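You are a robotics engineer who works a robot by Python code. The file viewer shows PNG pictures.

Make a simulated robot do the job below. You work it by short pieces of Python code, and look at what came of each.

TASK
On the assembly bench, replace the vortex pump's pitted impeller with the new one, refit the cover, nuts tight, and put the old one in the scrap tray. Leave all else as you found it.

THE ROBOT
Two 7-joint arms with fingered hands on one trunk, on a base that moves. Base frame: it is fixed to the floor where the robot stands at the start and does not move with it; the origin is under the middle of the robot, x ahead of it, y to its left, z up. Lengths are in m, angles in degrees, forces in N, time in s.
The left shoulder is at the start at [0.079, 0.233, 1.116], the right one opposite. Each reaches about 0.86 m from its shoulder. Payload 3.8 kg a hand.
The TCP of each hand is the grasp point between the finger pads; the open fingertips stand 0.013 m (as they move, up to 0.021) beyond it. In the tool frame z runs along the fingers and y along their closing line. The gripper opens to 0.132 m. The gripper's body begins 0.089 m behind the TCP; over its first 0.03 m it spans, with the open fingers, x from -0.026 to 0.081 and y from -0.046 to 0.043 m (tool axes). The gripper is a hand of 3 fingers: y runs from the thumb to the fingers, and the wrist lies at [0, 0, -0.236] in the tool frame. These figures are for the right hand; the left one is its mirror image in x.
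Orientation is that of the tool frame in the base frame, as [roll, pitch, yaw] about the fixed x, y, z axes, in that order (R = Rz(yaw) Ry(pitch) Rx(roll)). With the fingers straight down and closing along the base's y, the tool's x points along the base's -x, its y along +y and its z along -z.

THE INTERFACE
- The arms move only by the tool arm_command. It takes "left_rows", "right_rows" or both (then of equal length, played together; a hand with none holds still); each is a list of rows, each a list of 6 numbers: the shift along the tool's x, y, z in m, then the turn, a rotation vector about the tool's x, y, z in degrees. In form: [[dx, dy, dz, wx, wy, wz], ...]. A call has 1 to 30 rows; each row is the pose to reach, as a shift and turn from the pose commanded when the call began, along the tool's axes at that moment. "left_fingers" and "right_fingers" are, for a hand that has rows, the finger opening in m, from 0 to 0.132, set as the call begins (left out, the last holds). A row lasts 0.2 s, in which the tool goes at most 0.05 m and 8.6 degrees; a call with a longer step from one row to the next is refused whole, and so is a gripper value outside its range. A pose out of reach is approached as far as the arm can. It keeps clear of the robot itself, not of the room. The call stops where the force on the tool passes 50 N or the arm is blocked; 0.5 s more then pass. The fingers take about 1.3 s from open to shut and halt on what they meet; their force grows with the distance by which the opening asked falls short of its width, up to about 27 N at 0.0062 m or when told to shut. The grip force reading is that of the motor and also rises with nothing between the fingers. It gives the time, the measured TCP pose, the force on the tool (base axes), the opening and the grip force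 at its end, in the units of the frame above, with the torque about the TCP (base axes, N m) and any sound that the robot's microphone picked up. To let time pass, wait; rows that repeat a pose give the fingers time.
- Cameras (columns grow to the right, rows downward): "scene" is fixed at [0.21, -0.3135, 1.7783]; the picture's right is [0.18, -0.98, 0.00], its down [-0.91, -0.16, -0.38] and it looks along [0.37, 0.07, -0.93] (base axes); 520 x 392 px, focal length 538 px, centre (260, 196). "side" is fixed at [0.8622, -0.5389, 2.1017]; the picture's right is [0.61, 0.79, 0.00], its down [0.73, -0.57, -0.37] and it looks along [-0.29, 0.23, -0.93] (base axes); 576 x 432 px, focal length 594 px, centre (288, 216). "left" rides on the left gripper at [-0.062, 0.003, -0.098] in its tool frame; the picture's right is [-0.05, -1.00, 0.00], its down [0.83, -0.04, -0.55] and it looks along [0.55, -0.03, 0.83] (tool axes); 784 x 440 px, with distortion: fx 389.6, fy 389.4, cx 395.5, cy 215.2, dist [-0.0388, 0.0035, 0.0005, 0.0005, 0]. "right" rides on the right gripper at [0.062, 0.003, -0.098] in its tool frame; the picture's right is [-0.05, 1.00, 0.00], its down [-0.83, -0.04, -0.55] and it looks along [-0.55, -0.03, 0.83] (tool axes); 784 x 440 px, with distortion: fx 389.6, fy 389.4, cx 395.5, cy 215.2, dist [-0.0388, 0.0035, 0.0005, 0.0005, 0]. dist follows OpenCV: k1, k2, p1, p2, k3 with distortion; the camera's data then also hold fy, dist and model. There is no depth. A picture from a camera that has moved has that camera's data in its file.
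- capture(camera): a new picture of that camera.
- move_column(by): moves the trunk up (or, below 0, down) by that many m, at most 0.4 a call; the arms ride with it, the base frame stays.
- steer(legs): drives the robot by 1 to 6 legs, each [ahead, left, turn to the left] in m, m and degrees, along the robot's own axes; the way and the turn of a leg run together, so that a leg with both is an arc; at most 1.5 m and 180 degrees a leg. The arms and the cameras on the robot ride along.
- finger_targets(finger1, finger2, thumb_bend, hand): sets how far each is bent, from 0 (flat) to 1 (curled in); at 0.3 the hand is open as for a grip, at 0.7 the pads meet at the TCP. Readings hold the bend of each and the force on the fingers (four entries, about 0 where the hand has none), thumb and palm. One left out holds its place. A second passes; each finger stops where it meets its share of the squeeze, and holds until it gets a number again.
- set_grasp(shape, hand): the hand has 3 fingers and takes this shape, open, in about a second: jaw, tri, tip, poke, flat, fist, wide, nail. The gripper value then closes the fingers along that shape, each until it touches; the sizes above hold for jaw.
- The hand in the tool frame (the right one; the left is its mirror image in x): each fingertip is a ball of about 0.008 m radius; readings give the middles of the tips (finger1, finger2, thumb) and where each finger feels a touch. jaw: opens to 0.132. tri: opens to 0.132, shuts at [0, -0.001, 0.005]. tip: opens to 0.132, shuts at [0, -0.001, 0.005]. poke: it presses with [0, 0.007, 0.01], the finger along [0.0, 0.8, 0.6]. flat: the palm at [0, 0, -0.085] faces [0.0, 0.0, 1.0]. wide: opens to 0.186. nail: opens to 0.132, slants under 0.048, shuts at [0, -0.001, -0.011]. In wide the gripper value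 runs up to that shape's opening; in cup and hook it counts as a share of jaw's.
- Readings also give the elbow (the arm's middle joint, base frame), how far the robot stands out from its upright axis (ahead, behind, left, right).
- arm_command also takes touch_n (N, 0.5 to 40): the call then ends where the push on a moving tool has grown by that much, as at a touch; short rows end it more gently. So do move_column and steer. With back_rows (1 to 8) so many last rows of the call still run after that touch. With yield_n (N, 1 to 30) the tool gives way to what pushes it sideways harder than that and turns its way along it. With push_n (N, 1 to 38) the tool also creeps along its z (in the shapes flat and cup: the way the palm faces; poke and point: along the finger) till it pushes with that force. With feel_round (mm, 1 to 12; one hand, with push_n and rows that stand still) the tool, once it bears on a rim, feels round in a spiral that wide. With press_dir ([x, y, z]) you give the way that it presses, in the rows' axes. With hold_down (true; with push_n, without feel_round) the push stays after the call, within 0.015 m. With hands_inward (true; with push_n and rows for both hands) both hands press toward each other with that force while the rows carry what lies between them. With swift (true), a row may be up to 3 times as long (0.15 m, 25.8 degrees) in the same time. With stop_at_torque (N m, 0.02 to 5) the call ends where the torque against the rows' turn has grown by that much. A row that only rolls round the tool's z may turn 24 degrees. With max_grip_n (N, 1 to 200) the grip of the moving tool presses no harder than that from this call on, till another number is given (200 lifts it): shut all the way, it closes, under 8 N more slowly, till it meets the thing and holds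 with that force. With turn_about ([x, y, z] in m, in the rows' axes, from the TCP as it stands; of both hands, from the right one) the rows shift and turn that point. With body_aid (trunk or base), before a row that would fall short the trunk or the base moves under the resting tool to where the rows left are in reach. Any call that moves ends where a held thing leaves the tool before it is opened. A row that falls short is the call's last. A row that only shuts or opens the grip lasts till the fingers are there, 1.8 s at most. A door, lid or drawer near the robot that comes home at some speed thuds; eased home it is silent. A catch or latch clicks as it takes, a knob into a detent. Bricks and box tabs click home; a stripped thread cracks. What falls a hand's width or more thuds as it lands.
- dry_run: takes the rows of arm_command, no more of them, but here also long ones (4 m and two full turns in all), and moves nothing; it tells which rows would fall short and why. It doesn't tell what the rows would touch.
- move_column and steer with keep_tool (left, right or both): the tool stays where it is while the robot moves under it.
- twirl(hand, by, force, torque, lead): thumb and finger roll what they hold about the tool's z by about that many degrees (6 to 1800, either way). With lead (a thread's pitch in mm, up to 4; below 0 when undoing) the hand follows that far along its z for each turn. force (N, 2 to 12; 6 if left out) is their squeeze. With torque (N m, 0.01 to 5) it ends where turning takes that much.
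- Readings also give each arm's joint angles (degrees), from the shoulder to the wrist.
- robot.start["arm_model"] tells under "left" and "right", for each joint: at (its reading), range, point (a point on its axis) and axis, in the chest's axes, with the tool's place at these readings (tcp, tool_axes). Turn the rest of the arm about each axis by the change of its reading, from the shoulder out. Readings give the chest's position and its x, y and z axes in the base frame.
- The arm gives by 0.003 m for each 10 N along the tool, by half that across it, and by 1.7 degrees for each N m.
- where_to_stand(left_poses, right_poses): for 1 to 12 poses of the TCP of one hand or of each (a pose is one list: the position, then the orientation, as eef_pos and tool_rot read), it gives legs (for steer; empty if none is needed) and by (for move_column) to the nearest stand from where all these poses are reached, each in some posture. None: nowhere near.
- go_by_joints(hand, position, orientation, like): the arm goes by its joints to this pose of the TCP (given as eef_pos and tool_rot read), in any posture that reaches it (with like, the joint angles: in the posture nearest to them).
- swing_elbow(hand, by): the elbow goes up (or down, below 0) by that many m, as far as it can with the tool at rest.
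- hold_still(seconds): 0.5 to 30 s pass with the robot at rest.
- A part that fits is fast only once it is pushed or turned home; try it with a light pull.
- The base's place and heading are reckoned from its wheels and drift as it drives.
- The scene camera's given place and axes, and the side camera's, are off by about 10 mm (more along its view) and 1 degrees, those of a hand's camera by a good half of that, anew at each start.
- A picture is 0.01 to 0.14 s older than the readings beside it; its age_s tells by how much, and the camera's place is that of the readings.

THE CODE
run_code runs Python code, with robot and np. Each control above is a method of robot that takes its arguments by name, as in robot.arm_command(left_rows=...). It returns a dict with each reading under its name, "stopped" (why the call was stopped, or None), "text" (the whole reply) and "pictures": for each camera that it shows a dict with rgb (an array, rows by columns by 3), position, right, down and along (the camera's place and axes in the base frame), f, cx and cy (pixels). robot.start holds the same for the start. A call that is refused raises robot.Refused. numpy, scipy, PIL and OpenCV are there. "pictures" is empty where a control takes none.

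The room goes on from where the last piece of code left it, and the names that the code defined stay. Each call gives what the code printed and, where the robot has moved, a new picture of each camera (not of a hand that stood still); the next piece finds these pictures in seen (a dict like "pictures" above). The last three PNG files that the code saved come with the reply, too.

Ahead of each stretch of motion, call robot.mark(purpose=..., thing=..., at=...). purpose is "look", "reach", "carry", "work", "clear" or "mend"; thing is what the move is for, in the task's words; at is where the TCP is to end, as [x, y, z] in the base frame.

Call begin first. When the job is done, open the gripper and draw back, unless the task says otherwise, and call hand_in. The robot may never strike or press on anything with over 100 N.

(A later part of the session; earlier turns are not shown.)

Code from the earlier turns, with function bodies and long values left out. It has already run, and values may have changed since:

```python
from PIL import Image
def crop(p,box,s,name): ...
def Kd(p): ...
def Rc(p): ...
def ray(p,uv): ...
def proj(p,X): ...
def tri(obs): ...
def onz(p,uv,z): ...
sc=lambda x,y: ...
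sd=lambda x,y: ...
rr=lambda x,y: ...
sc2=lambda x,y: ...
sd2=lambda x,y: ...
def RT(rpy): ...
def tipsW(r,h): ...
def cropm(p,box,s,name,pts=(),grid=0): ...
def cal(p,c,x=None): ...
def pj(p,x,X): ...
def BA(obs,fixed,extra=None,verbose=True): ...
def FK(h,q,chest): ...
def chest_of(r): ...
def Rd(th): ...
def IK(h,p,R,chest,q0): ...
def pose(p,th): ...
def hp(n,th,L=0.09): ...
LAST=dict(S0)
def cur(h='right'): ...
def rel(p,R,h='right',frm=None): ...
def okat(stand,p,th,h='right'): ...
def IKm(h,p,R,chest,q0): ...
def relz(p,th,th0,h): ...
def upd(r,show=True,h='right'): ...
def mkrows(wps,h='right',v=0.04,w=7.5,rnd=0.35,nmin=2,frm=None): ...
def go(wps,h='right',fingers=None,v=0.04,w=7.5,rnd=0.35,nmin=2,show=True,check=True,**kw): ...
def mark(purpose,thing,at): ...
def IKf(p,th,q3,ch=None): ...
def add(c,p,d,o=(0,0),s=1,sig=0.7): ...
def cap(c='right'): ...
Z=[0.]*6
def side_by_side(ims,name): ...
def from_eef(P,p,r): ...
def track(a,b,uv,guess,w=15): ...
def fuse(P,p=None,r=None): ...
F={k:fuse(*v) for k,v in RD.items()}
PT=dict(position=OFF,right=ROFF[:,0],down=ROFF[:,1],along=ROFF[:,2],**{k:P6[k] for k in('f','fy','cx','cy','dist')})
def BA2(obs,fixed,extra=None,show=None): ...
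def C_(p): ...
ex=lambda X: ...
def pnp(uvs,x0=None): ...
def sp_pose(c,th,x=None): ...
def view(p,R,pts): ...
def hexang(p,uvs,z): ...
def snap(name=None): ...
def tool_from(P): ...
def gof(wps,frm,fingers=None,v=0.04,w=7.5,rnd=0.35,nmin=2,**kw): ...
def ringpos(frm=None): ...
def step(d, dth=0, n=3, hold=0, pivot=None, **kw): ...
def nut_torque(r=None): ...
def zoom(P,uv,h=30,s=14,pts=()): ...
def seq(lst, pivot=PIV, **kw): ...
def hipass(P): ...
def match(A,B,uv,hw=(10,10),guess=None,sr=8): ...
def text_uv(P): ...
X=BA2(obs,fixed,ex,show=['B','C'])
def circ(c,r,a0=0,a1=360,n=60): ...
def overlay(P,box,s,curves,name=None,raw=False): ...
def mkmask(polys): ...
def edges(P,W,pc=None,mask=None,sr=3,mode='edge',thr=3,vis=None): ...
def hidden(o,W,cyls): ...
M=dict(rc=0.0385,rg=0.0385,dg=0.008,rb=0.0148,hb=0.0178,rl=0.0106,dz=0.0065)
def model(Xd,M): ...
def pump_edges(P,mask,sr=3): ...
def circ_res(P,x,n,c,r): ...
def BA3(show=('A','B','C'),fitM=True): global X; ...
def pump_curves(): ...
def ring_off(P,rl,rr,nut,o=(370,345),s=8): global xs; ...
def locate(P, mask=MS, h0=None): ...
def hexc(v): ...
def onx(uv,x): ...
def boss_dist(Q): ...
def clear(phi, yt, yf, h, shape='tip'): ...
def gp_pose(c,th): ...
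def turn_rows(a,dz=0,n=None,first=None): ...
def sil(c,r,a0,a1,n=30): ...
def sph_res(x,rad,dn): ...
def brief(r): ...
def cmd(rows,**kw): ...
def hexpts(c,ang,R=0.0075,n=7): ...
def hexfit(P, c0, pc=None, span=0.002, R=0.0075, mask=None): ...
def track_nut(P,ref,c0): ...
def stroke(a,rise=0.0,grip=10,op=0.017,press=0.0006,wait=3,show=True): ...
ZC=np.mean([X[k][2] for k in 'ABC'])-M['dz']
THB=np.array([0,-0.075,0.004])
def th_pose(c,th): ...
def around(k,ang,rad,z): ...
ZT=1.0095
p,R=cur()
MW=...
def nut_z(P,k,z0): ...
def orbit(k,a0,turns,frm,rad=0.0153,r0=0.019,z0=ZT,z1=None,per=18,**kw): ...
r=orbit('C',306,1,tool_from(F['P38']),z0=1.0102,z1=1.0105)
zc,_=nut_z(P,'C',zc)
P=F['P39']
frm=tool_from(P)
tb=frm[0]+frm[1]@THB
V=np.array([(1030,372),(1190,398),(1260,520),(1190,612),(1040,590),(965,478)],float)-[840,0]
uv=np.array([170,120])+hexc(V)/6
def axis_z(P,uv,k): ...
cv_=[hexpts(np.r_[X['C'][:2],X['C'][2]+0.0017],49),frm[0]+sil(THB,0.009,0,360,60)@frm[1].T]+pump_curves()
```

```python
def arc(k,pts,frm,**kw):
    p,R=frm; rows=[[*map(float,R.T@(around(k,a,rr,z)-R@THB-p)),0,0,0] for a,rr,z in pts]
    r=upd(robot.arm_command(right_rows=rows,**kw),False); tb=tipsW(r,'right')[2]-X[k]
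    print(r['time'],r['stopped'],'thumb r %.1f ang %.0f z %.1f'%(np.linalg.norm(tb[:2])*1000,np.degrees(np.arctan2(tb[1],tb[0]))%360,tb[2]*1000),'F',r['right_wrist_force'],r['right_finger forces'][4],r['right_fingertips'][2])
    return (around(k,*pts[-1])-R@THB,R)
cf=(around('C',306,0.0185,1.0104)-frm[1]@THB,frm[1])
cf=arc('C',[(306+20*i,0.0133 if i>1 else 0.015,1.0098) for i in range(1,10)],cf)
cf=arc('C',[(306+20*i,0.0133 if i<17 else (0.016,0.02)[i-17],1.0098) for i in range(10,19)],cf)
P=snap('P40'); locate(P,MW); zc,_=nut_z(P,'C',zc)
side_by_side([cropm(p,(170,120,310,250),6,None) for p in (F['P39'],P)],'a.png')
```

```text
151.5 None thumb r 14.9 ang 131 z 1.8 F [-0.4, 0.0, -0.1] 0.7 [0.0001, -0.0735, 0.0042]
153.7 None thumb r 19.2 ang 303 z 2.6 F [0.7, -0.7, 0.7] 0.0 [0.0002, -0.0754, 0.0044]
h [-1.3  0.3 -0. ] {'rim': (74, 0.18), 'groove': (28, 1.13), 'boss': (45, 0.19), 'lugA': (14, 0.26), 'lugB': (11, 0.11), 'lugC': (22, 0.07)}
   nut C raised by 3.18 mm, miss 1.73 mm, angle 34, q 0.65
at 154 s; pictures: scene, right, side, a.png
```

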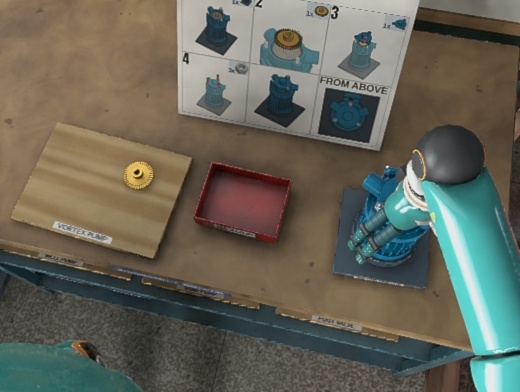

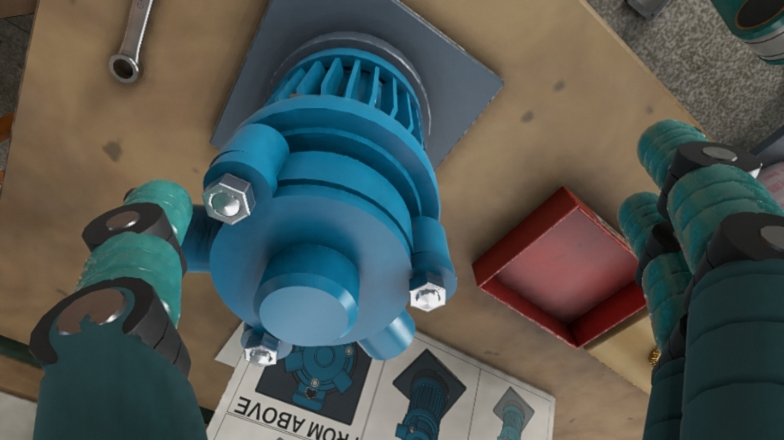

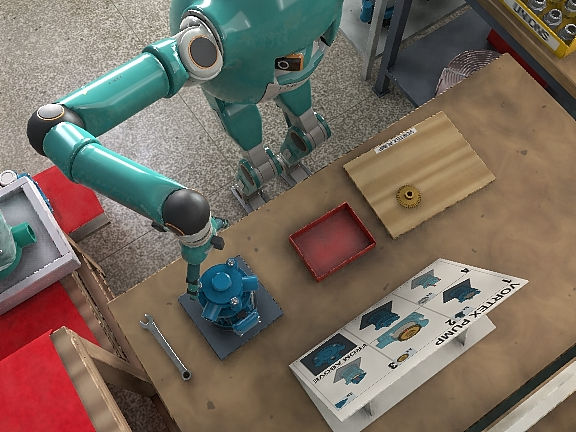

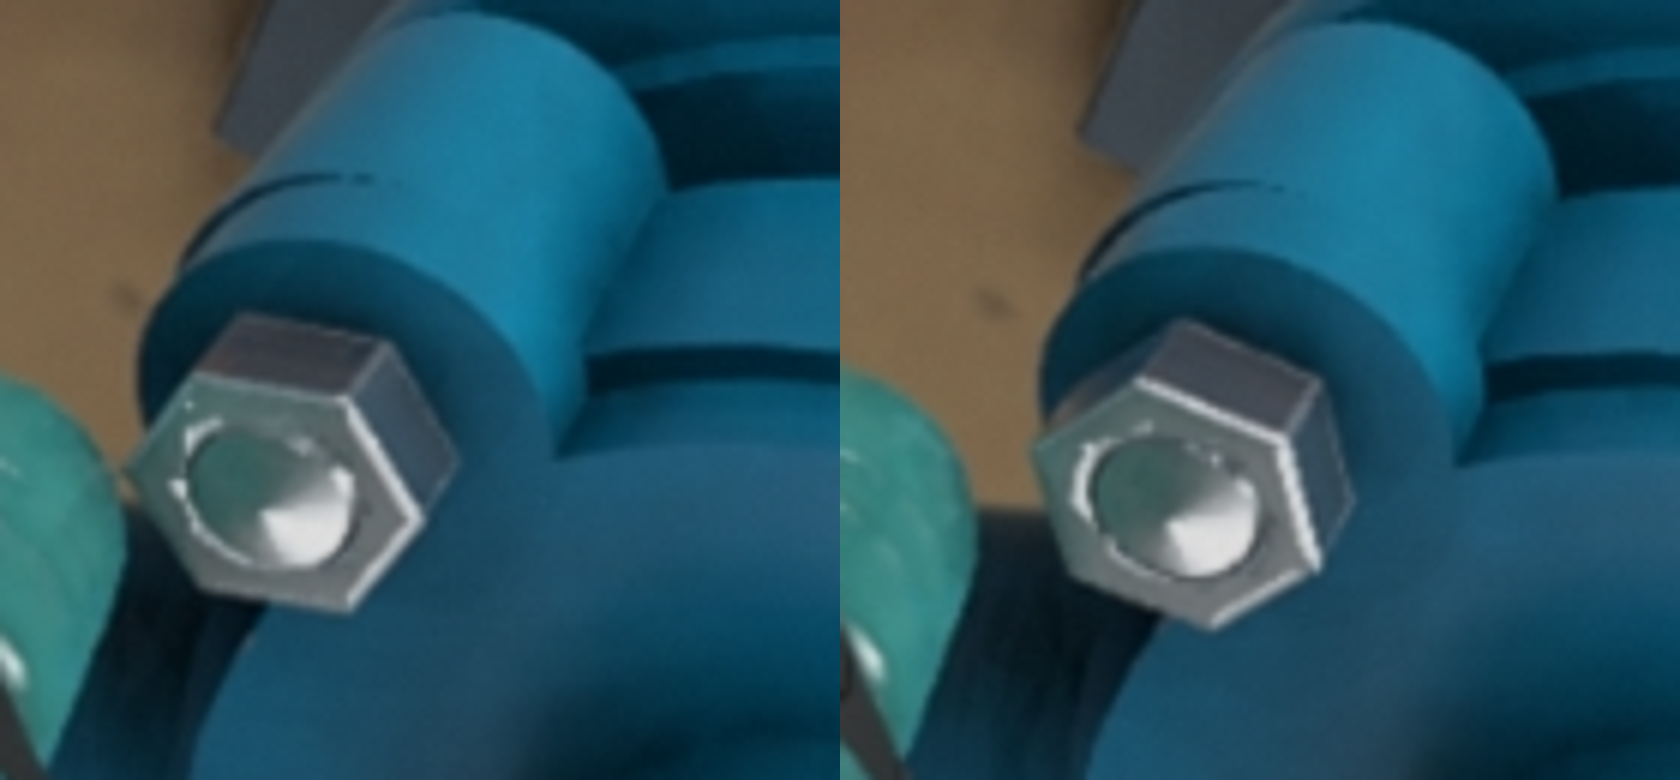

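```python
mark('reach','near-right nut',[*X['C'][:2],0.997])
p,R=cur()
r=go([(p+[0,0,0.022],R),((*X['C'][:2],1.036),216)],v=0.014)
r=go([((*X['C'][:2],1.036),216),((*X['C'][:2],1.034),216),((*X['C'][:2],1.012),216)],v=0.004,fingers=0.017)
MN=mkmask([[(30,440),(30,320),(150,262),(210,200),(365,190),(385,230),(360,270),(270,300),(200,365),(215,440)],[(436,145),(784,140),(784,440),(620,440),(620,370),(530,312),(432,295)]])
P=snap('P41'); locate(P,MN); frm=tool_from(P); c,a,q=hexfit(P,X['C']+[0,0,0.0022]); print(c,a,q,frm[1].T@(c-frm[0])*1000,LAST['right_fingertips'])
```

```text
t 155.5 stop None | eef_pos=[0.5312, -0.4961, 1.0343] tool_rot=[180.0, -0.1, -144.2] wrist_force=[-0.2, 0.6, -0.3] ft_torque=[0.01, -0.04, -0.02] grip_width=0.1319 grasp_force=0.0
    right joints allow a turn about the tool's z of: [100.0, -240.0]
t 157.6 stop None | eef_pos=[0.5322, -0.4975, 1.0133] tool_rot=[-179.9, 0.0, -144.2] wrist_force=[-0.5, 0.3, 0.1] ft_torque=[-0.01, 0.0, 0.02] grip_width=0.024 grasp_force=0.0
    right joints allow a turn about the tool's z of: [100.0, -240.0]
h [-1.7 -0.1  0.4] {'rim': (24, 0.11), 'boss': (23, 0.45), 'lugA': (15, 0.16), 'lugC': (17, 0.13)}
[ 0.5314 -0.4992  1.0088] 35.26727054460618 0.8292619282849385 [1.2245 0.6355 4.3877] [[0.012, 0.0167, -0.0106], [-0.0128, 0.0175, -0.0111], [0.0003, -0.0251, -0.0116]]
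at 158 s; pictures: scene, right, side
```

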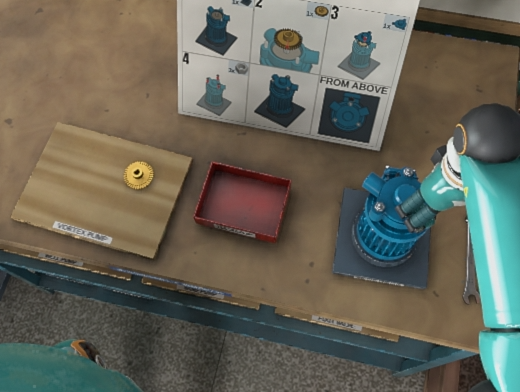

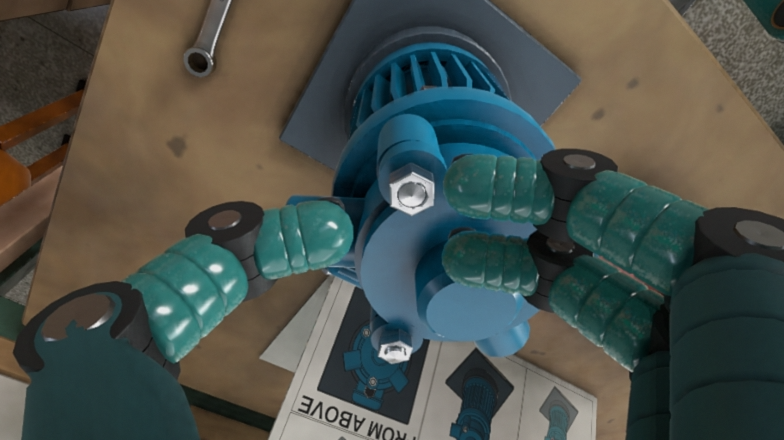

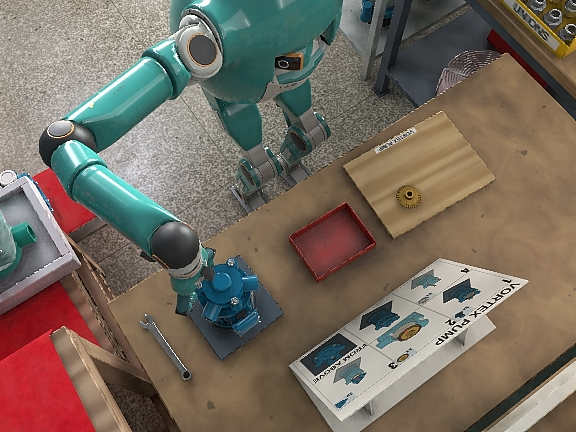

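```python
mark('work','near-right nut, undo',[*X['C'][:2],1.003])
dz=1.0133-0.9970
r=cmd([[0.0012*min(1,2*t),0.0003*min(1,2*t),dz*t,0,0,0] for t in (0.3,0.65,0.9,1)],right_fingers=0.016)
def stroke2(a,rise=0.0,grip=10,cl=0.0,op=0.016,wait=2,wopen=2,n=3,fix=(0,0),show=True):
    f=np.arange(1,n+1)/n
    rows=[[0,0,0.0003*(i+1)/wait,0,0,0] for i in range(wait)]+[[0,0,float(0.0003-rise*t),0,0,float(-a*t)] for t in f]
    r1=upd(robot.arm_command(right_rows=rows,right_fingers=cl,max_grip_n=grip,swift=True),False)
    if show: brief(r1)
    if r1['stopped']: return r1,None
    c,s=np.cos(np.radians(a)),np.sin(np.radians(a)); fx,fy=c*fix[0]-s*fix[1],s*fix[0]+c*fix[1]
    rows=[[0,0,-0.0003*(i+1)/wopen,0,0,0] for i in range(wopen)]+[[float(fx*t),float(fy*t),-0.0003,0,0,float(a*t)] for t in f]
    r2=upd(robot.arm_command(right_rows=rows,right_fingers=op,swift=True),False)
    if show: brief(r2)
    return r1,r2
def nut_tool(P,zt):
    # nut's top face in the tool frame, given its height there
    pt=cal(PT,'right'); Q=dict(P); c,a,q=hexfit(Q,np.array([0,0,zt]),pc=pt,span=0.004); return c,a,q
ims=[]
for kw in (dict(cl=0.0,op=0.016),dict(cl=0.002,op=0.0145,grip=14),dict(cl=0.002,op=0.0145,grip=14,wait=3)):
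    r1,r2=stroke2(72,0,**kw)
    P=snap(); print('   ',nut_tool(P,-0.012)); ims.append(cropm(P,(360,160,455,270),4.5,None))
side_by_side(ims,'a.png')
```

```text
158.8 None [0.5306, -0.4982, 0.9956] -144.2 F [0.2, -0.3, -0.4] Tz 0.0 w 0.0158 0.0 [[15.5, -10.8], [15.7, -10.2], [-16.9, -12.0]] [0.0, 0.3, 0.1]
160.7 None [0.5318, -0.4985, 0.9966] -71.5 F [2.8, 1.2, -0.1] Tz -0.04 w 0.0047 10.3 [[5.0, -11.7], [8.9, -12.4], [-13.2, -13.8]] [0.9, 3.0, 6.9]
163.0 None [0.5314, -0.4985, 0.9954] -143.9 F [0.6, -0.4, 0.9] Tz -0.01 w 0.0157 0.0 [[16.1, -10.7], [15.1, -11.3], [-16.4, -12.7]] [0.0, 0.1, 0.0]
    (array([-0.0008,  0.0007, -0.012 ]), np.float64(2.627150744971036), np.float64(0.9095944043254851))
164.8 None [0.5323, -0.4977, 0.9967] -71.5 F [5.6, -1.0, 2.5] Tz -0.03 w 0.0023 13.9 [[2.2, -13.5], [9.6, -11.1], [-12.8, -13.3]] [3.6, 8.7, 14.6]
167.9 None [0.5312, -0.4976, 0.9968] -144.0 F [0.4, 0.6, 0.3] Tz -0.03 w 0.0145 0.0 [[15.0, -11.1], [15.0, -10.6], [-16.1, -12.5]] [0.0, 0.0, 0.0]
    (array([-0.0005,  0.001 , -0.012 ]), np.float64(8.145837045730918), np.float64(0.9200284855674163))
169.8 None [0.5324, -0.496, 0.9978] -71.6 F [4.9, 2.2, 2.0] Tz -0.03 w 0.0022 13.4 [[4.6, -12.7], [8.3, -11.6], [-11.1, -12.5]] [5.4, 7.8, 12.3]
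172.7 None [0.5304, -0.4987, 0.9961] -144.1 F [0.1, 0.8, 0.0] Tz -0.01 w 0.0155 0.0 [[15.8, -10.9], [16.1, -10.9], [-17.4, -12.5]] [0.1, 0.0, 0.0]
    (array([-0.0008,  0.0004, -0.012 ]), np.float64(52.494094354104746), np.float64(0.9016386345591793))
at 173 s; pictures: scene, right, side, a.png
```

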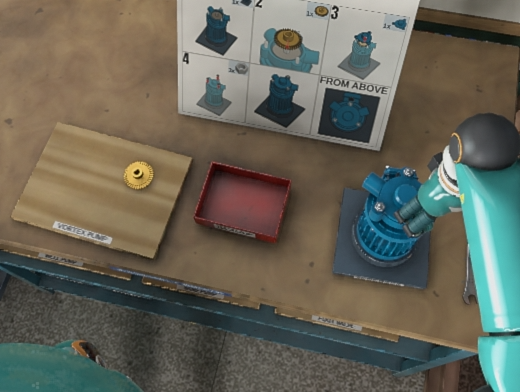

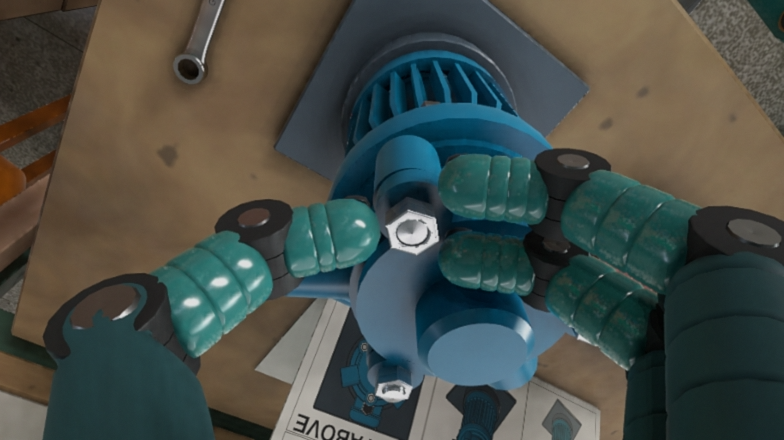

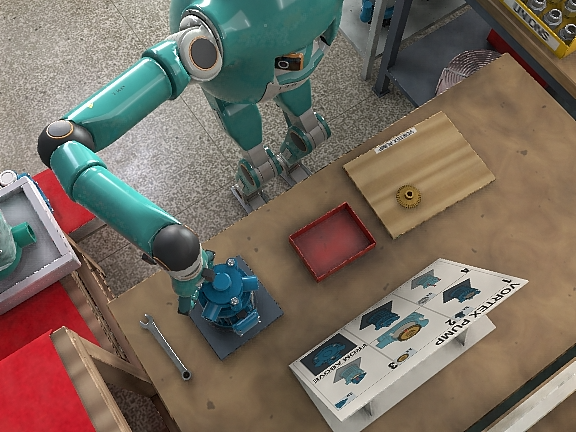

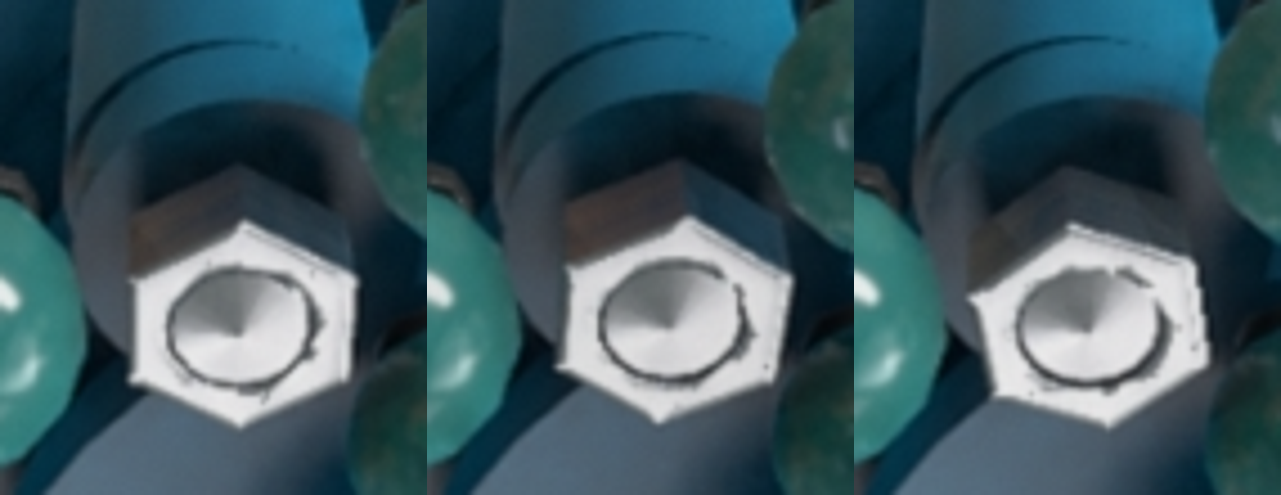

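```python
def stroke3(a,rise=0.0,grip=12,op=0.016,fix=(0,0),pull=0.0,show=True,test=None,**kw):
    sg=np.sign(a); b=a-3*sg
    rows=[Z,[0,0,0.0002,0,0,float(-1.5*sg)]]+[[0,0,float(0.0002-(rise+pull)*t),0,0,float(-1.5*sg-(b-1.5*sg)*t)] for t in (0.33,0.68,1.0)]
    r1=upd(robot.arm_command(right_rows=rows,right_fingers=0.0,max_grip_n=grip,swift=True,**kw),False)
    if show: brief(r1)
    if r1['stopped'] or (test and test(r1)): return r1,None
    c,s=np.cos(np.radians(b)),np.sin(np.radians(b)); fx,fy=c*fix[0]-s*fix[1],s*fix[0]+c*fix[1]; z=pull-0.0002
    rows=[[0,0,z/2,0,0,float(-2*sg)],[0,0,z,0,0,float(-3*sg)]]+[[float(fx*t),float(fy*t),z,0,0,float(-3*sg+a*t)] for t in (0.33,0.67,1.0)]
    r2=upd(robot.arm_command(right_rows=rows,right_fingers=op,swift=True),False)
    if show: brief(r2)
    return r1,r2
ims=[]; ang=52.5; tot=0
for i in range(6):
    r1,r2=stroke3(75,0.0001)
    if r2 is None or r2['stopped']: break
    P=snap(); c,a,q=nut_tool(P,-0.0125); d=(ang-a-45)%60+45; ang=a; tot+=d; print('    turned %.0f'%d,np.round(c*1000,1),round(q,2)); ims.append(cropm(P,(360,160,455,270),3,None))
side_by_side(ims,'a.png')
```

```text
174.5 None [0.5328, -0.4968, 0.997] -71.6 F [3.8, 0.2, 0.0] Tz 0.02 w 0.0025 11.3 [[5.5, -12.6], [8.2, -11.0], [-11.7, -11.7]] [2.7, 4.3, 9.2]
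176.0 None [0.5293, -0.4978, 0.9962] -144.1 F [0.2, -1.0, 0.5] Tz 0.01 w 0.0155 0.0 [[15.6, -10.5], [16.0, -11.1], [-17.1, -12.1]] [0.1, 0.0, 0.1]
    turned 64 [ -0.2   0.5 -12.5] 0.87
177.9 None [0.5318, -0.4977, 0.9978] -71.5 F [3.3, 3.7, 0.4] Tz -0.06 w 0.0023 11.9 [[3.5, -12.2], [6.7, -10.5], [-11.2, -12.9]] [1.9, 6.2, 9.6]
180.2 None [0.5302, -0.4996, 0.9972] -144.0 F [0.9, 0.3, -0.2] Tz 0.0 w 0.0163 0.0 [[15.9, -11.0], [16.0, -10.9], [-16.6, -11.8]] [0.1, 0.1, 0.0]
    turned 60 [ -0.7   1.2 -12.5] 0.87
182.2 None [0.5336, -0.4967, 0.9985] -71.4 F [4.6, 0.9, 0.2] Tz 0.0 w 0.0021 12.2 [[4.5, -12.9], [7.9, -10.3], [-10.8, -13.6]] [3.3, 6.2, 11.0]
184.6 None [0.5306, -0.4989, 0.9969] -143.9 F [-0.1, 0.9, 1.3] Tz 0.0 w 0.0166 0.0 [[16.1, -10.9], [16.2, -11.1], [-17.0, -11.6]] [0.1, 0.0, 0.0]
    turned 62 [ -0.8   0.9 -12.5] 0.87
186.5 None [0.5324, -0.4977, 0.9977] -71.5 F [2.8, 2.3, -0.1] Tz -0.03 w 0.0031 12.3 [[5.0, -12.8], [6.7, -11.6], [-11.3, -13.3]] [2.2, 5.1, 9.5]
188.0 None [0.5305, -0.4988, 0.997] -144.1 F [0.4, 0.2, -0.8] Tz 0.01 w 0.0155 0.1 [[15.0, -11.9], [15.4, -10.9], [-17.6, -12.6]] [0.0, 0.1, 0.0]
    turned 58 [ -0.4   0.7 -12.5] 0.87
189.9 None [0.5314, -0.4979, 0.9981] -71.7 F [2.6, 2.9, 0.4] Tz -0.01 w 0.0027 11.9 [[4.9, -12.5], [6.1, -12.1], [-12.0, -12.9]] [2.4, 5.5, 8.4]
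191.7 None [0.5298, -0.4978, 0.9987] -144.1 F [-0.5, 0.3, 0.2] Tz -0.03 w 0.0158 0.1 [[16.2, -9.9], [16.4, -11.0], [-16.9, -12.1]] [0.0, 0.1, 0.0]
    turned 59 [ -0.7   0.3 -12.5] 0.87
193.7 None [0.5332, -0.4964, 0.9969] -71.5 F [2.9, 3.7, 1.9] Tz -0.04 w 0.0019 11.8 [[4.5, -11.7], [7.1, -11.6], [-11.5, -12.8]] [3.3, 6.7, 10.1]
195.1 None [0.5308, -0.4982, 0.9975] -143.9 F [0.2, 0.0, 1.1] Tz -0.02 w 0.016 0.1 [[16.2, -11.0], [15.6, -10.6], [-17.5, -12.1]] [0.0, 0.0, 0.0]
    turned 62 [ -0.9   0.6 -12.5] 0.87
at 195 s; pictures: scene, side, a.png
```

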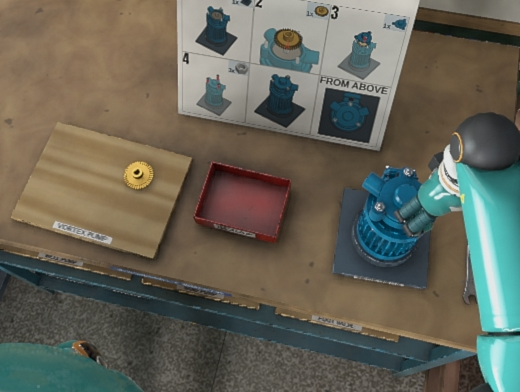

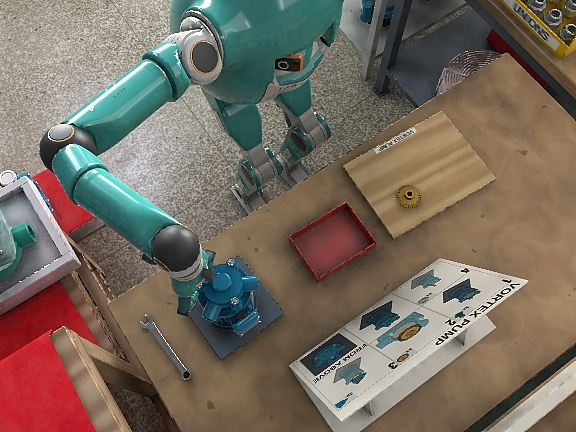

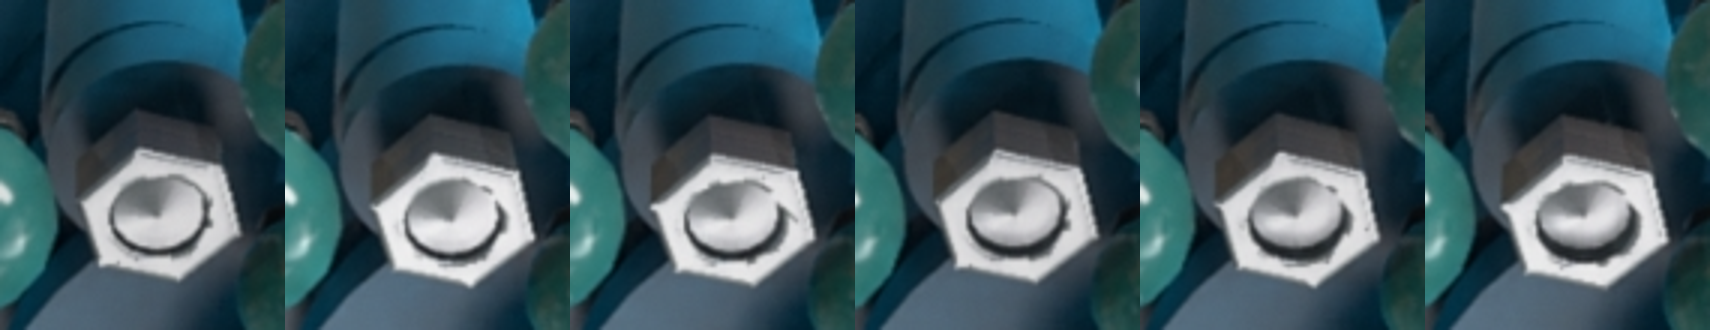

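```python
def mini(r): print('%.1f'%r['time'],r['stopped'] or '','z %.1f'%(r['right_eef_pos'][2]*1000),'F',r['right_wrist_force'],'w %.1f'%(r['right_grip_width']*1000),[r['right_finger forces'][i] for i in(0,1,4)],end=' | ')
def run_strokes(n,a,rise,zt=-0.013,fix=(0,0),every=1,name='a.png',**kw):
    global ang
    ims=[]
    for i in range(n):
        r1,r2=stroke3(a,rise,fix=fix if i==0 else (0,0),show=False,**kw); mini(r1)
        if r2 is None or r2['stopped']: print('ended',r2 and r2['stopped']); break
        P=snap(); c,an,q=nut_tool(P,zt); d=(np.sign(a)*(ang-an)-35)%60+35; ang=an; print('turned %.0f'%d,np.round(c[:2]*1000,1),round(q,2))
        if (n-1-i)%every==0: ims.append(cropm(P,(360,160,455,275),3.5,None))
    if ims: side_by_side(ims[-5:],name)
    return r1,r2
r1,r2=run_strokes(10,72,0.00021,fix=(-0.0005,0.0004),every=2)
```

```text
197.0  z 995.5 F [2.8, 3.5, 0.0] w 2.1 [2.5, 6.0, 9.2] | turned 55 [-0.   0.2] 0.87
201.2  z 998.6 F [2.5, 2.1, 0.7] w 1.9 [3.7, 5.6, 10.2] | turned 60 [0.1 0.2] 0.88
204.6  z 997.5 F [2.7, 0.8, -0.2] w 0.5 [5.4, 6.9, 11.3] | turned 65 [0.5 0.6] 0.86
208.0  z 996.2 F [5.3, -0.5, 0.1] w 1.8 [4.6, 5.5, 11.9] | turned 57 [0.1 0.7] 0.87
212.1  z 998.1 F [4.1, 2.3, -0.3] w 2.4 [2.7, 5.2, 9.5] | turned 61 [-0.  -0.2] 0.86
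216.3  z 997.1 F [3.4, 1.7, -0.4] w 2.5 [2.8, 4.5, 9.6] | turned 62 [ 0.9 -0.6] 0.85
219.8  z 999.4 F [2.7, 0.7, 0.3] w 1.0 [5.2, 4.9, 10.4] | turned 43 [ 1.1 -0.3] 0.82
223.1  z 999.4 F [3.0, 1.1, -0.1] w 1.1 [4.2, 5.0, 10.7] | turned 64 [ 0.6 -0.5] 0.84
226.6  z 999.7 F [2.9, 0.8, 0.7] w 2.6 [4.4, 5.3, 10.2] | turned 65 [ 0.8 -0.3] 0.78
230.2  z 998.4 F [4.0, 0.6, 1.5] w 2.2 [4.2, 5.1, 11.1] | turned 48 [ 1. -0.] 0.83
at 233 s; pictures: scene, side, a.png
```

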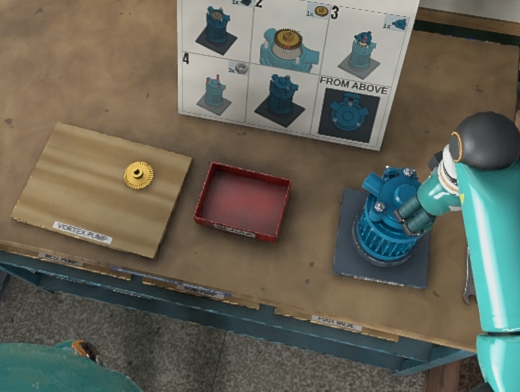

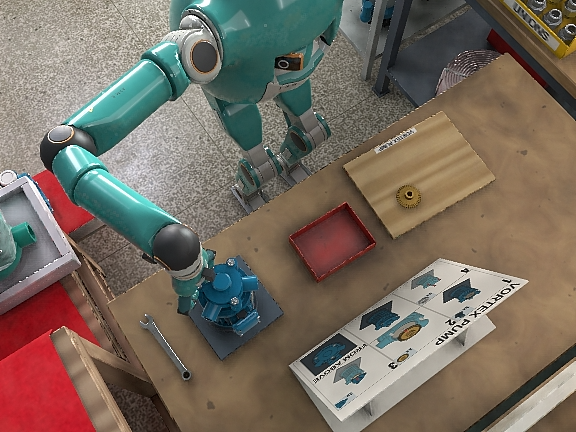

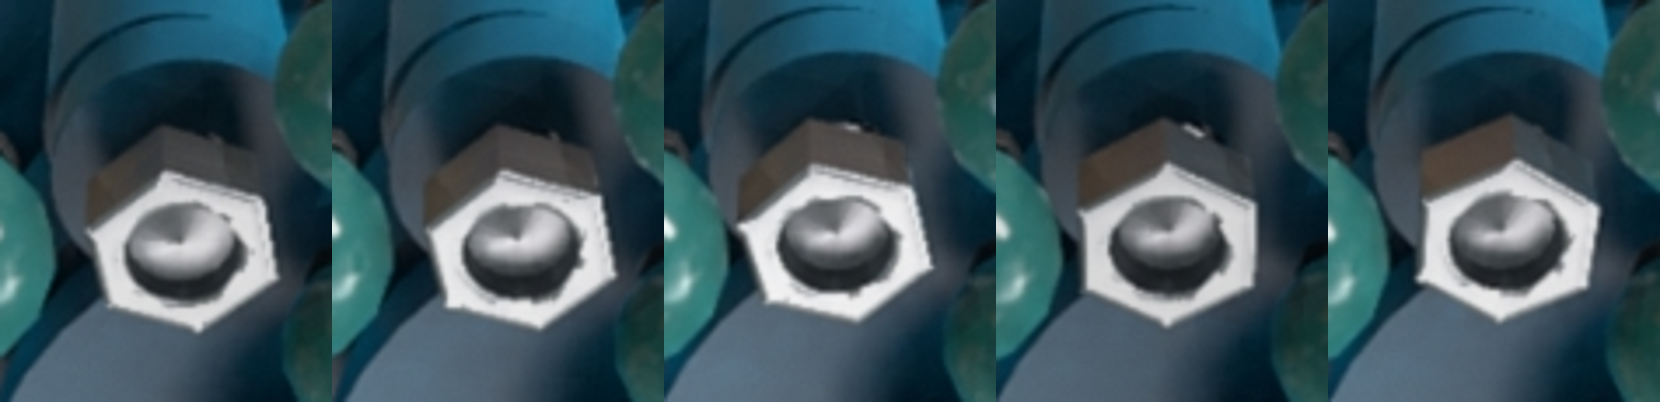

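```python
import inspect
import dis
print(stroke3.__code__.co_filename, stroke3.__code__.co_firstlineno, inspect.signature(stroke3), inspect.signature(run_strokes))
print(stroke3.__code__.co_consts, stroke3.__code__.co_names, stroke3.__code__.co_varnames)
dis.dis(stroke3)
P=snap('Pa'); Image.fromarray(P['rgb']).save('a.png'); cropm(P,(340,130,480,290),5,'b.png')
print(LAST['text'])
```

```text
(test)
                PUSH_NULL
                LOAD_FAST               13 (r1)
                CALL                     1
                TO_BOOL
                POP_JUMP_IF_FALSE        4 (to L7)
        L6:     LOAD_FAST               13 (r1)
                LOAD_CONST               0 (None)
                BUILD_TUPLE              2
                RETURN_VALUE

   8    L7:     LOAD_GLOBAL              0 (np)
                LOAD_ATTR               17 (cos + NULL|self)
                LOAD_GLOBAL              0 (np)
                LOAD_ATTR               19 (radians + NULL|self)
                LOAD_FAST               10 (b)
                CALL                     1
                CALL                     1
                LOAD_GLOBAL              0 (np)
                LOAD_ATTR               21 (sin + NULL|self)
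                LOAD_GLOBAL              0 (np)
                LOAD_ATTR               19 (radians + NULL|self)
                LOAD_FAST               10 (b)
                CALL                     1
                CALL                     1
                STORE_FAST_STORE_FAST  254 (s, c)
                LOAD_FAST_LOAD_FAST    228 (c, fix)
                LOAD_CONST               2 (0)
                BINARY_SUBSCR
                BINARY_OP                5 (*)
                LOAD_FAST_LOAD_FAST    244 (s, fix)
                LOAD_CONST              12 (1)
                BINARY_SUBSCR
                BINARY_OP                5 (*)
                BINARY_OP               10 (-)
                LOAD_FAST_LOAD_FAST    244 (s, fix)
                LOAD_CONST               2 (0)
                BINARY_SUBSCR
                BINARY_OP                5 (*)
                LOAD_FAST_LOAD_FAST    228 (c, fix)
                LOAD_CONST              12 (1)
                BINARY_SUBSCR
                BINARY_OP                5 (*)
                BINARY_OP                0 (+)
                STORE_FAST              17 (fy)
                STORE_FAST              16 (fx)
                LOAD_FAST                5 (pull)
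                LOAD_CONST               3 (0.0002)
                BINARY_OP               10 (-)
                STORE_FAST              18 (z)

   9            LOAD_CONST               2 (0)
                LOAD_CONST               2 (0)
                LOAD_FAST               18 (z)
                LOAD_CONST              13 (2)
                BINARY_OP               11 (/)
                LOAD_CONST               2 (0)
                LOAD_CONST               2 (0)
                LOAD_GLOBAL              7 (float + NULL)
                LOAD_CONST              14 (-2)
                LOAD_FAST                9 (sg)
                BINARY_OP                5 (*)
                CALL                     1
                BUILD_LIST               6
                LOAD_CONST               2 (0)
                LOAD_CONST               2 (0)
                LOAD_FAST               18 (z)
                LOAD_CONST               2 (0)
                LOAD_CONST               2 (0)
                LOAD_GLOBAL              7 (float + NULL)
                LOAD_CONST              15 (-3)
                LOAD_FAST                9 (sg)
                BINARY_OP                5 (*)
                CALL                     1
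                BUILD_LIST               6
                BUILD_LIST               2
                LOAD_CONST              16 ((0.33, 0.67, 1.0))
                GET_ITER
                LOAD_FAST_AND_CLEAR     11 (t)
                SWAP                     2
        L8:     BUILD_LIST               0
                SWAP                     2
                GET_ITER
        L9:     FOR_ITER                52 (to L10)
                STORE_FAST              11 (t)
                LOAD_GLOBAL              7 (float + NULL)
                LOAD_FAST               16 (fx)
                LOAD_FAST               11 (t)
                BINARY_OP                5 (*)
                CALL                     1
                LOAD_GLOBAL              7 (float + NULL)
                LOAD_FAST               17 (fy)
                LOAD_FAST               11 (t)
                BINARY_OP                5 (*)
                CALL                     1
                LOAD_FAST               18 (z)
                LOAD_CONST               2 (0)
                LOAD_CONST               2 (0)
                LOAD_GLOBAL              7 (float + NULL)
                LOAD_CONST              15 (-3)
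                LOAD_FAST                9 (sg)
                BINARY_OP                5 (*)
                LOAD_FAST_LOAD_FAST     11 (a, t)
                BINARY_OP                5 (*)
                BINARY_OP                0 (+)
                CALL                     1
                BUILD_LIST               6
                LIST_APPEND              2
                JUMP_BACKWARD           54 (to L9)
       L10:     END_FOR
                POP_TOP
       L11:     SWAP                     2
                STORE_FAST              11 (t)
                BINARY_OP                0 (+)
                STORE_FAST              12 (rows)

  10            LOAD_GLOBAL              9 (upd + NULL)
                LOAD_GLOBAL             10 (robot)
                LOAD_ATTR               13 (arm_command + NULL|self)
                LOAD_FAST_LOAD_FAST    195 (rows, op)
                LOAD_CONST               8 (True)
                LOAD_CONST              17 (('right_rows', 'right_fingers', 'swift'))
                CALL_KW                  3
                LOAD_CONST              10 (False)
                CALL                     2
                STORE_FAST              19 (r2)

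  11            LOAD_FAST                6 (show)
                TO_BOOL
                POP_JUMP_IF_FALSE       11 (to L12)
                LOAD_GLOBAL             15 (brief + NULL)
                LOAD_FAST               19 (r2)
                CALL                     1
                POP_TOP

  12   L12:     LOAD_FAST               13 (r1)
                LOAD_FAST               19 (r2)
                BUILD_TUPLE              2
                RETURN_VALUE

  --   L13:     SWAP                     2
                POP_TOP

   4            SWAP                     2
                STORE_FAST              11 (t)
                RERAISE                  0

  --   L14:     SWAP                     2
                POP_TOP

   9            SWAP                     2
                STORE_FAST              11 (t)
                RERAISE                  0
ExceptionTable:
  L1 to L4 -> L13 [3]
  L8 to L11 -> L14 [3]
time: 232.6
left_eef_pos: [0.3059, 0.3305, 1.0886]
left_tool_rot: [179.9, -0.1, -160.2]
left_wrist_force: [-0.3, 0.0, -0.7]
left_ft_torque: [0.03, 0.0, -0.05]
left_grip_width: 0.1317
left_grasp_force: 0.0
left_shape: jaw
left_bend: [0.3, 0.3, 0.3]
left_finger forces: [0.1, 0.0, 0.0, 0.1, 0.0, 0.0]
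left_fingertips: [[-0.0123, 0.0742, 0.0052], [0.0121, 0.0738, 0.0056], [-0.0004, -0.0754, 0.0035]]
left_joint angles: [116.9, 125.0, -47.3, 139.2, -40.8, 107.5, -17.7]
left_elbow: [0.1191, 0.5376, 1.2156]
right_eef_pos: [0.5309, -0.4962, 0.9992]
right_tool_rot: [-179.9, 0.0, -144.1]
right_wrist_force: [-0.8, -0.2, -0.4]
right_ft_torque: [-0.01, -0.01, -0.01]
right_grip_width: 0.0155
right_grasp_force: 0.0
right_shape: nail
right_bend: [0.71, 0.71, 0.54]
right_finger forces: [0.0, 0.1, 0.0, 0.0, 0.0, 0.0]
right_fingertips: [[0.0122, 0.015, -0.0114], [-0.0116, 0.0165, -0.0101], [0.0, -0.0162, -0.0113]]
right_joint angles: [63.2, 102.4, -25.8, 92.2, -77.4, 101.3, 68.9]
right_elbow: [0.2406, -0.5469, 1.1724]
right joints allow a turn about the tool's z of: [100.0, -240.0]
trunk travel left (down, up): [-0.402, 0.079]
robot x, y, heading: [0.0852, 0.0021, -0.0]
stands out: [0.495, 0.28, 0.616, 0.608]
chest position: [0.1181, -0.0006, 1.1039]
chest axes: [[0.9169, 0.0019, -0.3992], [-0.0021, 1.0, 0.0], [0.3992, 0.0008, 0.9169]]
at 233 s; pictures: a.png, b.png
```

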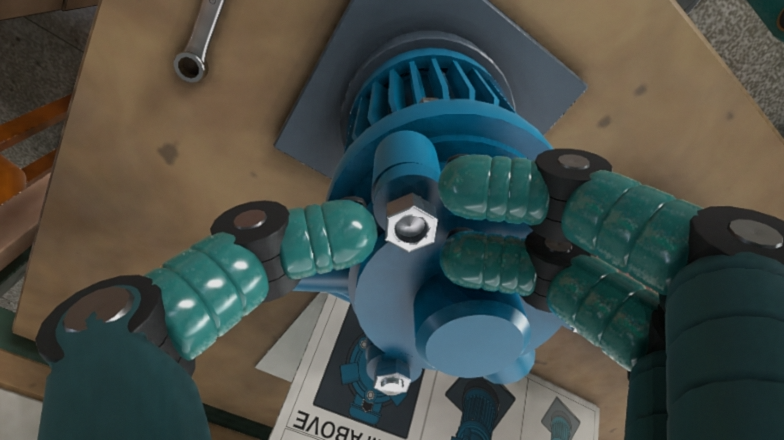

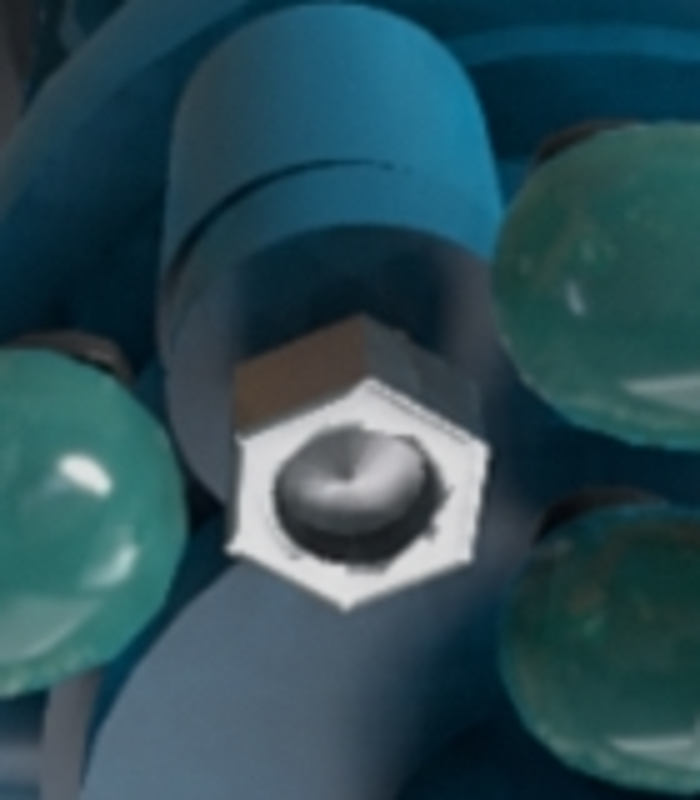

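```python
import io
s=io.StringIO(); dis.dis(stroke3,file=s); t=s.getvalue().split('\n')
import re
out=[]
for l in t[:150]:
    m=re.match(r'\s*(\d+)?\s*(L\d+:)?\s*([A-Z_]+)\s*(\d+)?\s*(\(.*\))?',l)
    if m: out.append(('\n#%s '%m.group(1) if m.group(1) else '')+(m.group(5) or m.group(3)))
print(' '.join(out)); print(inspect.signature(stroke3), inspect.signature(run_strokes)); print(ang)
```

```text
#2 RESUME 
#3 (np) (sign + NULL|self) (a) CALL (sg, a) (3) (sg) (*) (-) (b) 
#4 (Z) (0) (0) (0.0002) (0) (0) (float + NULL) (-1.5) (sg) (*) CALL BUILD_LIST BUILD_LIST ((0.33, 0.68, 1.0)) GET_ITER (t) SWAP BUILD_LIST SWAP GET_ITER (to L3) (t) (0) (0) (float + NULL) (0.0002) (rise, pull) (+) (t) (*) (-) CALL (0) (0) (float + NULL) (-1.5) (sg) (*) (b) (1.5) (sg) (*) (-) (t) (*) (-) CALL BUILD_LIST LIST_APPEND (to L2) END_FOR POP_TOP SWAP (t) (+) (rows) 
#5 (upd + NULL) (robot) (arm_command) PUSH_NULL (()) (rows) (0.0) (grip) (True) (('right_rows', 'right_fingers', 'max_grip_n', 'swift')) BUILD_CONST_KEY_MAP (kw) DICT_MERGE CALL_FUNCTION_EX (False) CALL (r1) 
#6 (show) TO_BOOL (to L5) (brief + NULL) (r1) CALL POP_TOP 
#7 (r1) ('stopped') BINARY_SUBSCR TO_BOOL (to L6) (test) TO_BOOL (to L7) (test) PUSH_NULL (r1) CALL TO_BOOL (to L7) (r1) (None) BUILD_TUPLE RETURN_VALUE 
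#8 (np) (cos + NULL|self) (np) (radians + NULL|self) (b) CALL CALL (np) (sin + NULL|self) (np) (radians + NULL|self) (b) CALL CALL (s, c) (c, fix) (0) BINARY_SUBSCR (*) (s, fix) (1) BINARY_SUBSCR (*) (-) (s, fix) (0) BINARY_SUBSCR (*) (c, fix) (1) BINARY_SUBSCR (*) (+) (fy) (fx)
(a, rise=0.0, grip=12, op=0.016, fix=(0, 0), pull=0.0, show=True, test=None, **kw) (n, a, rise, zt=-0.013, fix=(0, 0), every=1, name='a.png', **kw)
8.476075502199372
at 233 s; pictures: none, as the robot has not moved
```

```python
mark('work','nut',[0.5309,-0.4962,1.001])
r1,r2=run_strokes(4,72,0.00021,every=1,pull=0.0006)
```

```text
234.5  z 999.2 F [4.2, 0.1, -0.7] w 2.2 [3.7, 4.9, 10.0] | turned 81 [1.3 0.3] 0.84
238.0  z 1000.6 F [3.5, -0.3, 0.1] w 2.7 [3.9, 4.7, 8.9] | turned 47 [0.9 0.5] 0.81
241.4  z 1001.0 F [4.4, 0.8, 0.3] w 3.0 [1.9, 4.0, 8.0] | turned 59 [ 1.8 -0.3] 0.76
244.7  z 999.3 F [3.4, 1.6, 0.1] w 2.6 [3.9, 5.4, 9.2] | turned 62 [1.6 1.2] 0.77
at 246 s; pictures: scene, side, a.png
```

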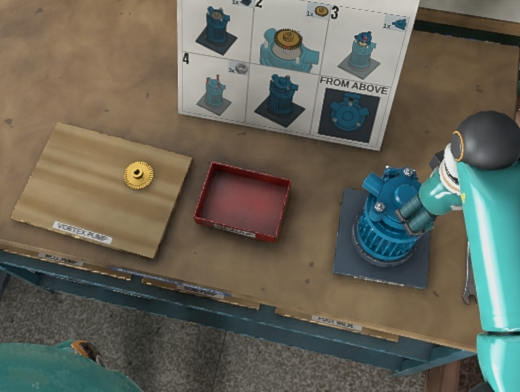

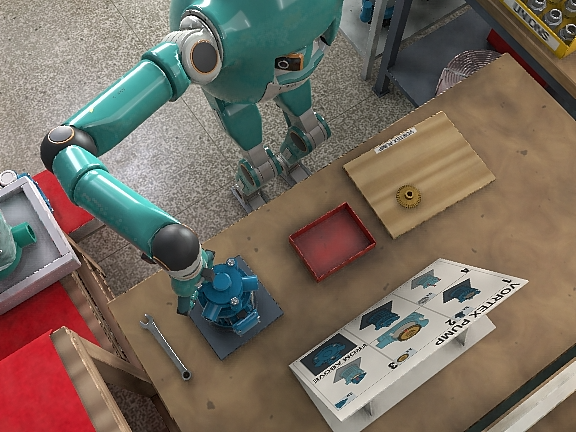

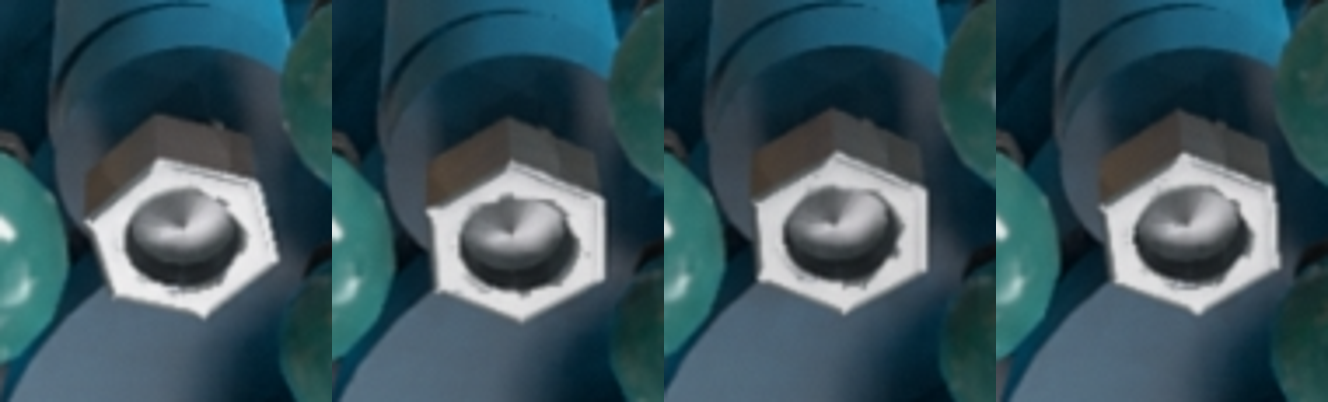

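```python
P=snap('Pb')
side_by_side([cropm(F['Pa'],(370,150,455,265),7,None),cropm(P,(370,150,455,265),7,None)],'a.png')
for k in ('Pa','Pb'):
    nut_z(F[k],'C',1.0125); print(tool_from(F[k])[0])
print(X['C'])
```

```text
nut C raised by 3.24 mm, miss 0.67 mm, angle 27, q 0.81
[ 0.5307 -0.4979  0.9989]
   nut C raised by 3.10 mm, miss 0.41 mm, angle 39, q 0.83
[ 0.531  -0.4997  1.0008]
[ 0.5312 -0.4973  1.0066]
at 246 s; pictures: a.png
```

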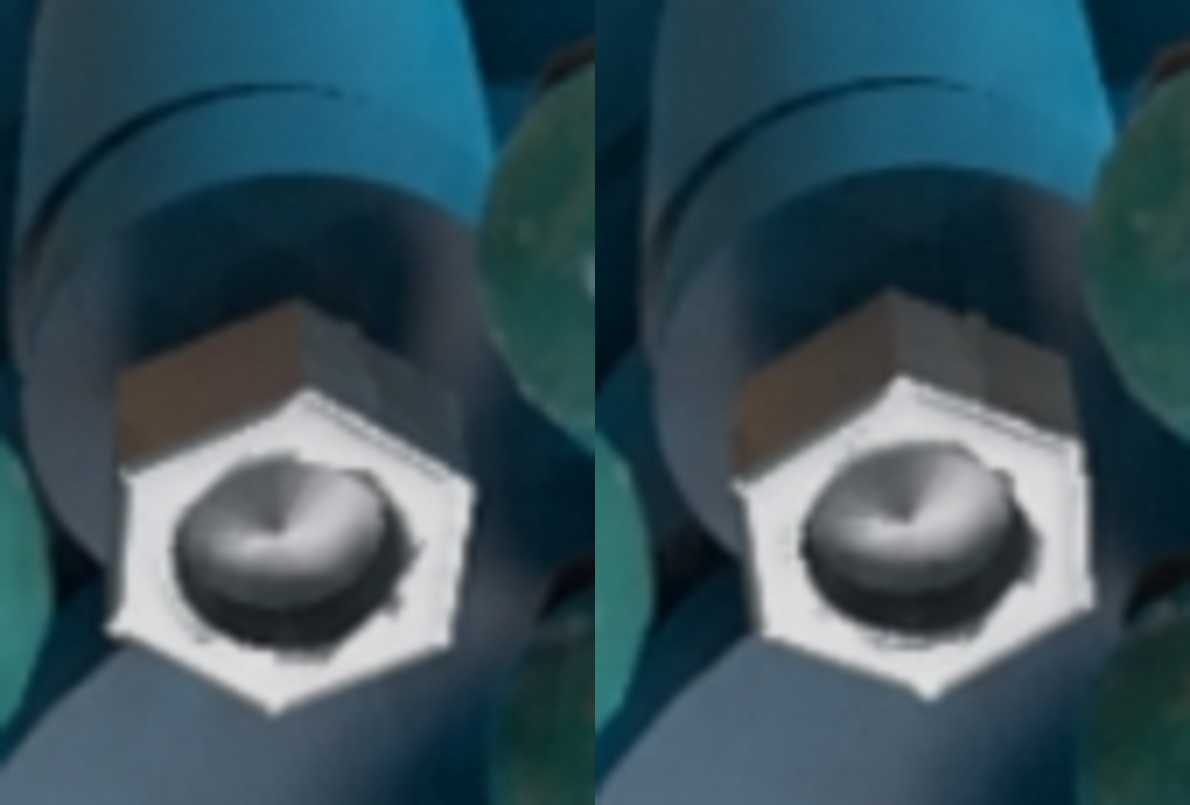

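```python
mark('work','nut',[0.531,-0.497,1.0005])
# nut is ~(+1.5,+0.7) mm in the tool frame; go 3.2 mm down while the fingers close
r=cmd([[0.0005,0.0003,0.002,0,0,0],[0.001,0.0005,0.0032,0,0,0],[0.001,0.0005,0.0032,0,0,0]],right_fingers=0.0,max_grip_n=10)
Pg=snap('Pg')
r=cmd([[0,0,-0.001,0,0,-3],[0,0,-0.002,0,0,-6],[0,0,-0.003,0,0,-9],[0,0,-0.003,0,0,-9],[0,0,-0.003,0,0,-9]])
Ph=snap('Ph')
side_by_side([cropm(Pg,(360,140,465,275),6,None),cropm(Ph,(360,140,465,275),6,None)],'a.png')
```

```text
247.4 None [0.5309, -0.4992, 0.9965] -143.8 F [1.0, 0.4, 0.1] Tz -0.01 w 0.004 6.7 [[6.2, -11.1], [8.8, -10.4], [-12.8, -11.9]] [0.6, 3.2, 3.7]
248.8 None [0.5315, -0.4976, 1.0007] -134.9 F [0.6, 1.1, 1.6] Tz -0.02 w 0.0016 7.3 [[6.2, -11.1], [8.1, -11.5], [-10.6, -12.5]] [3.7, 5.2, 6.5]
at 249 s; pictures: scene, right, side, a.png
```

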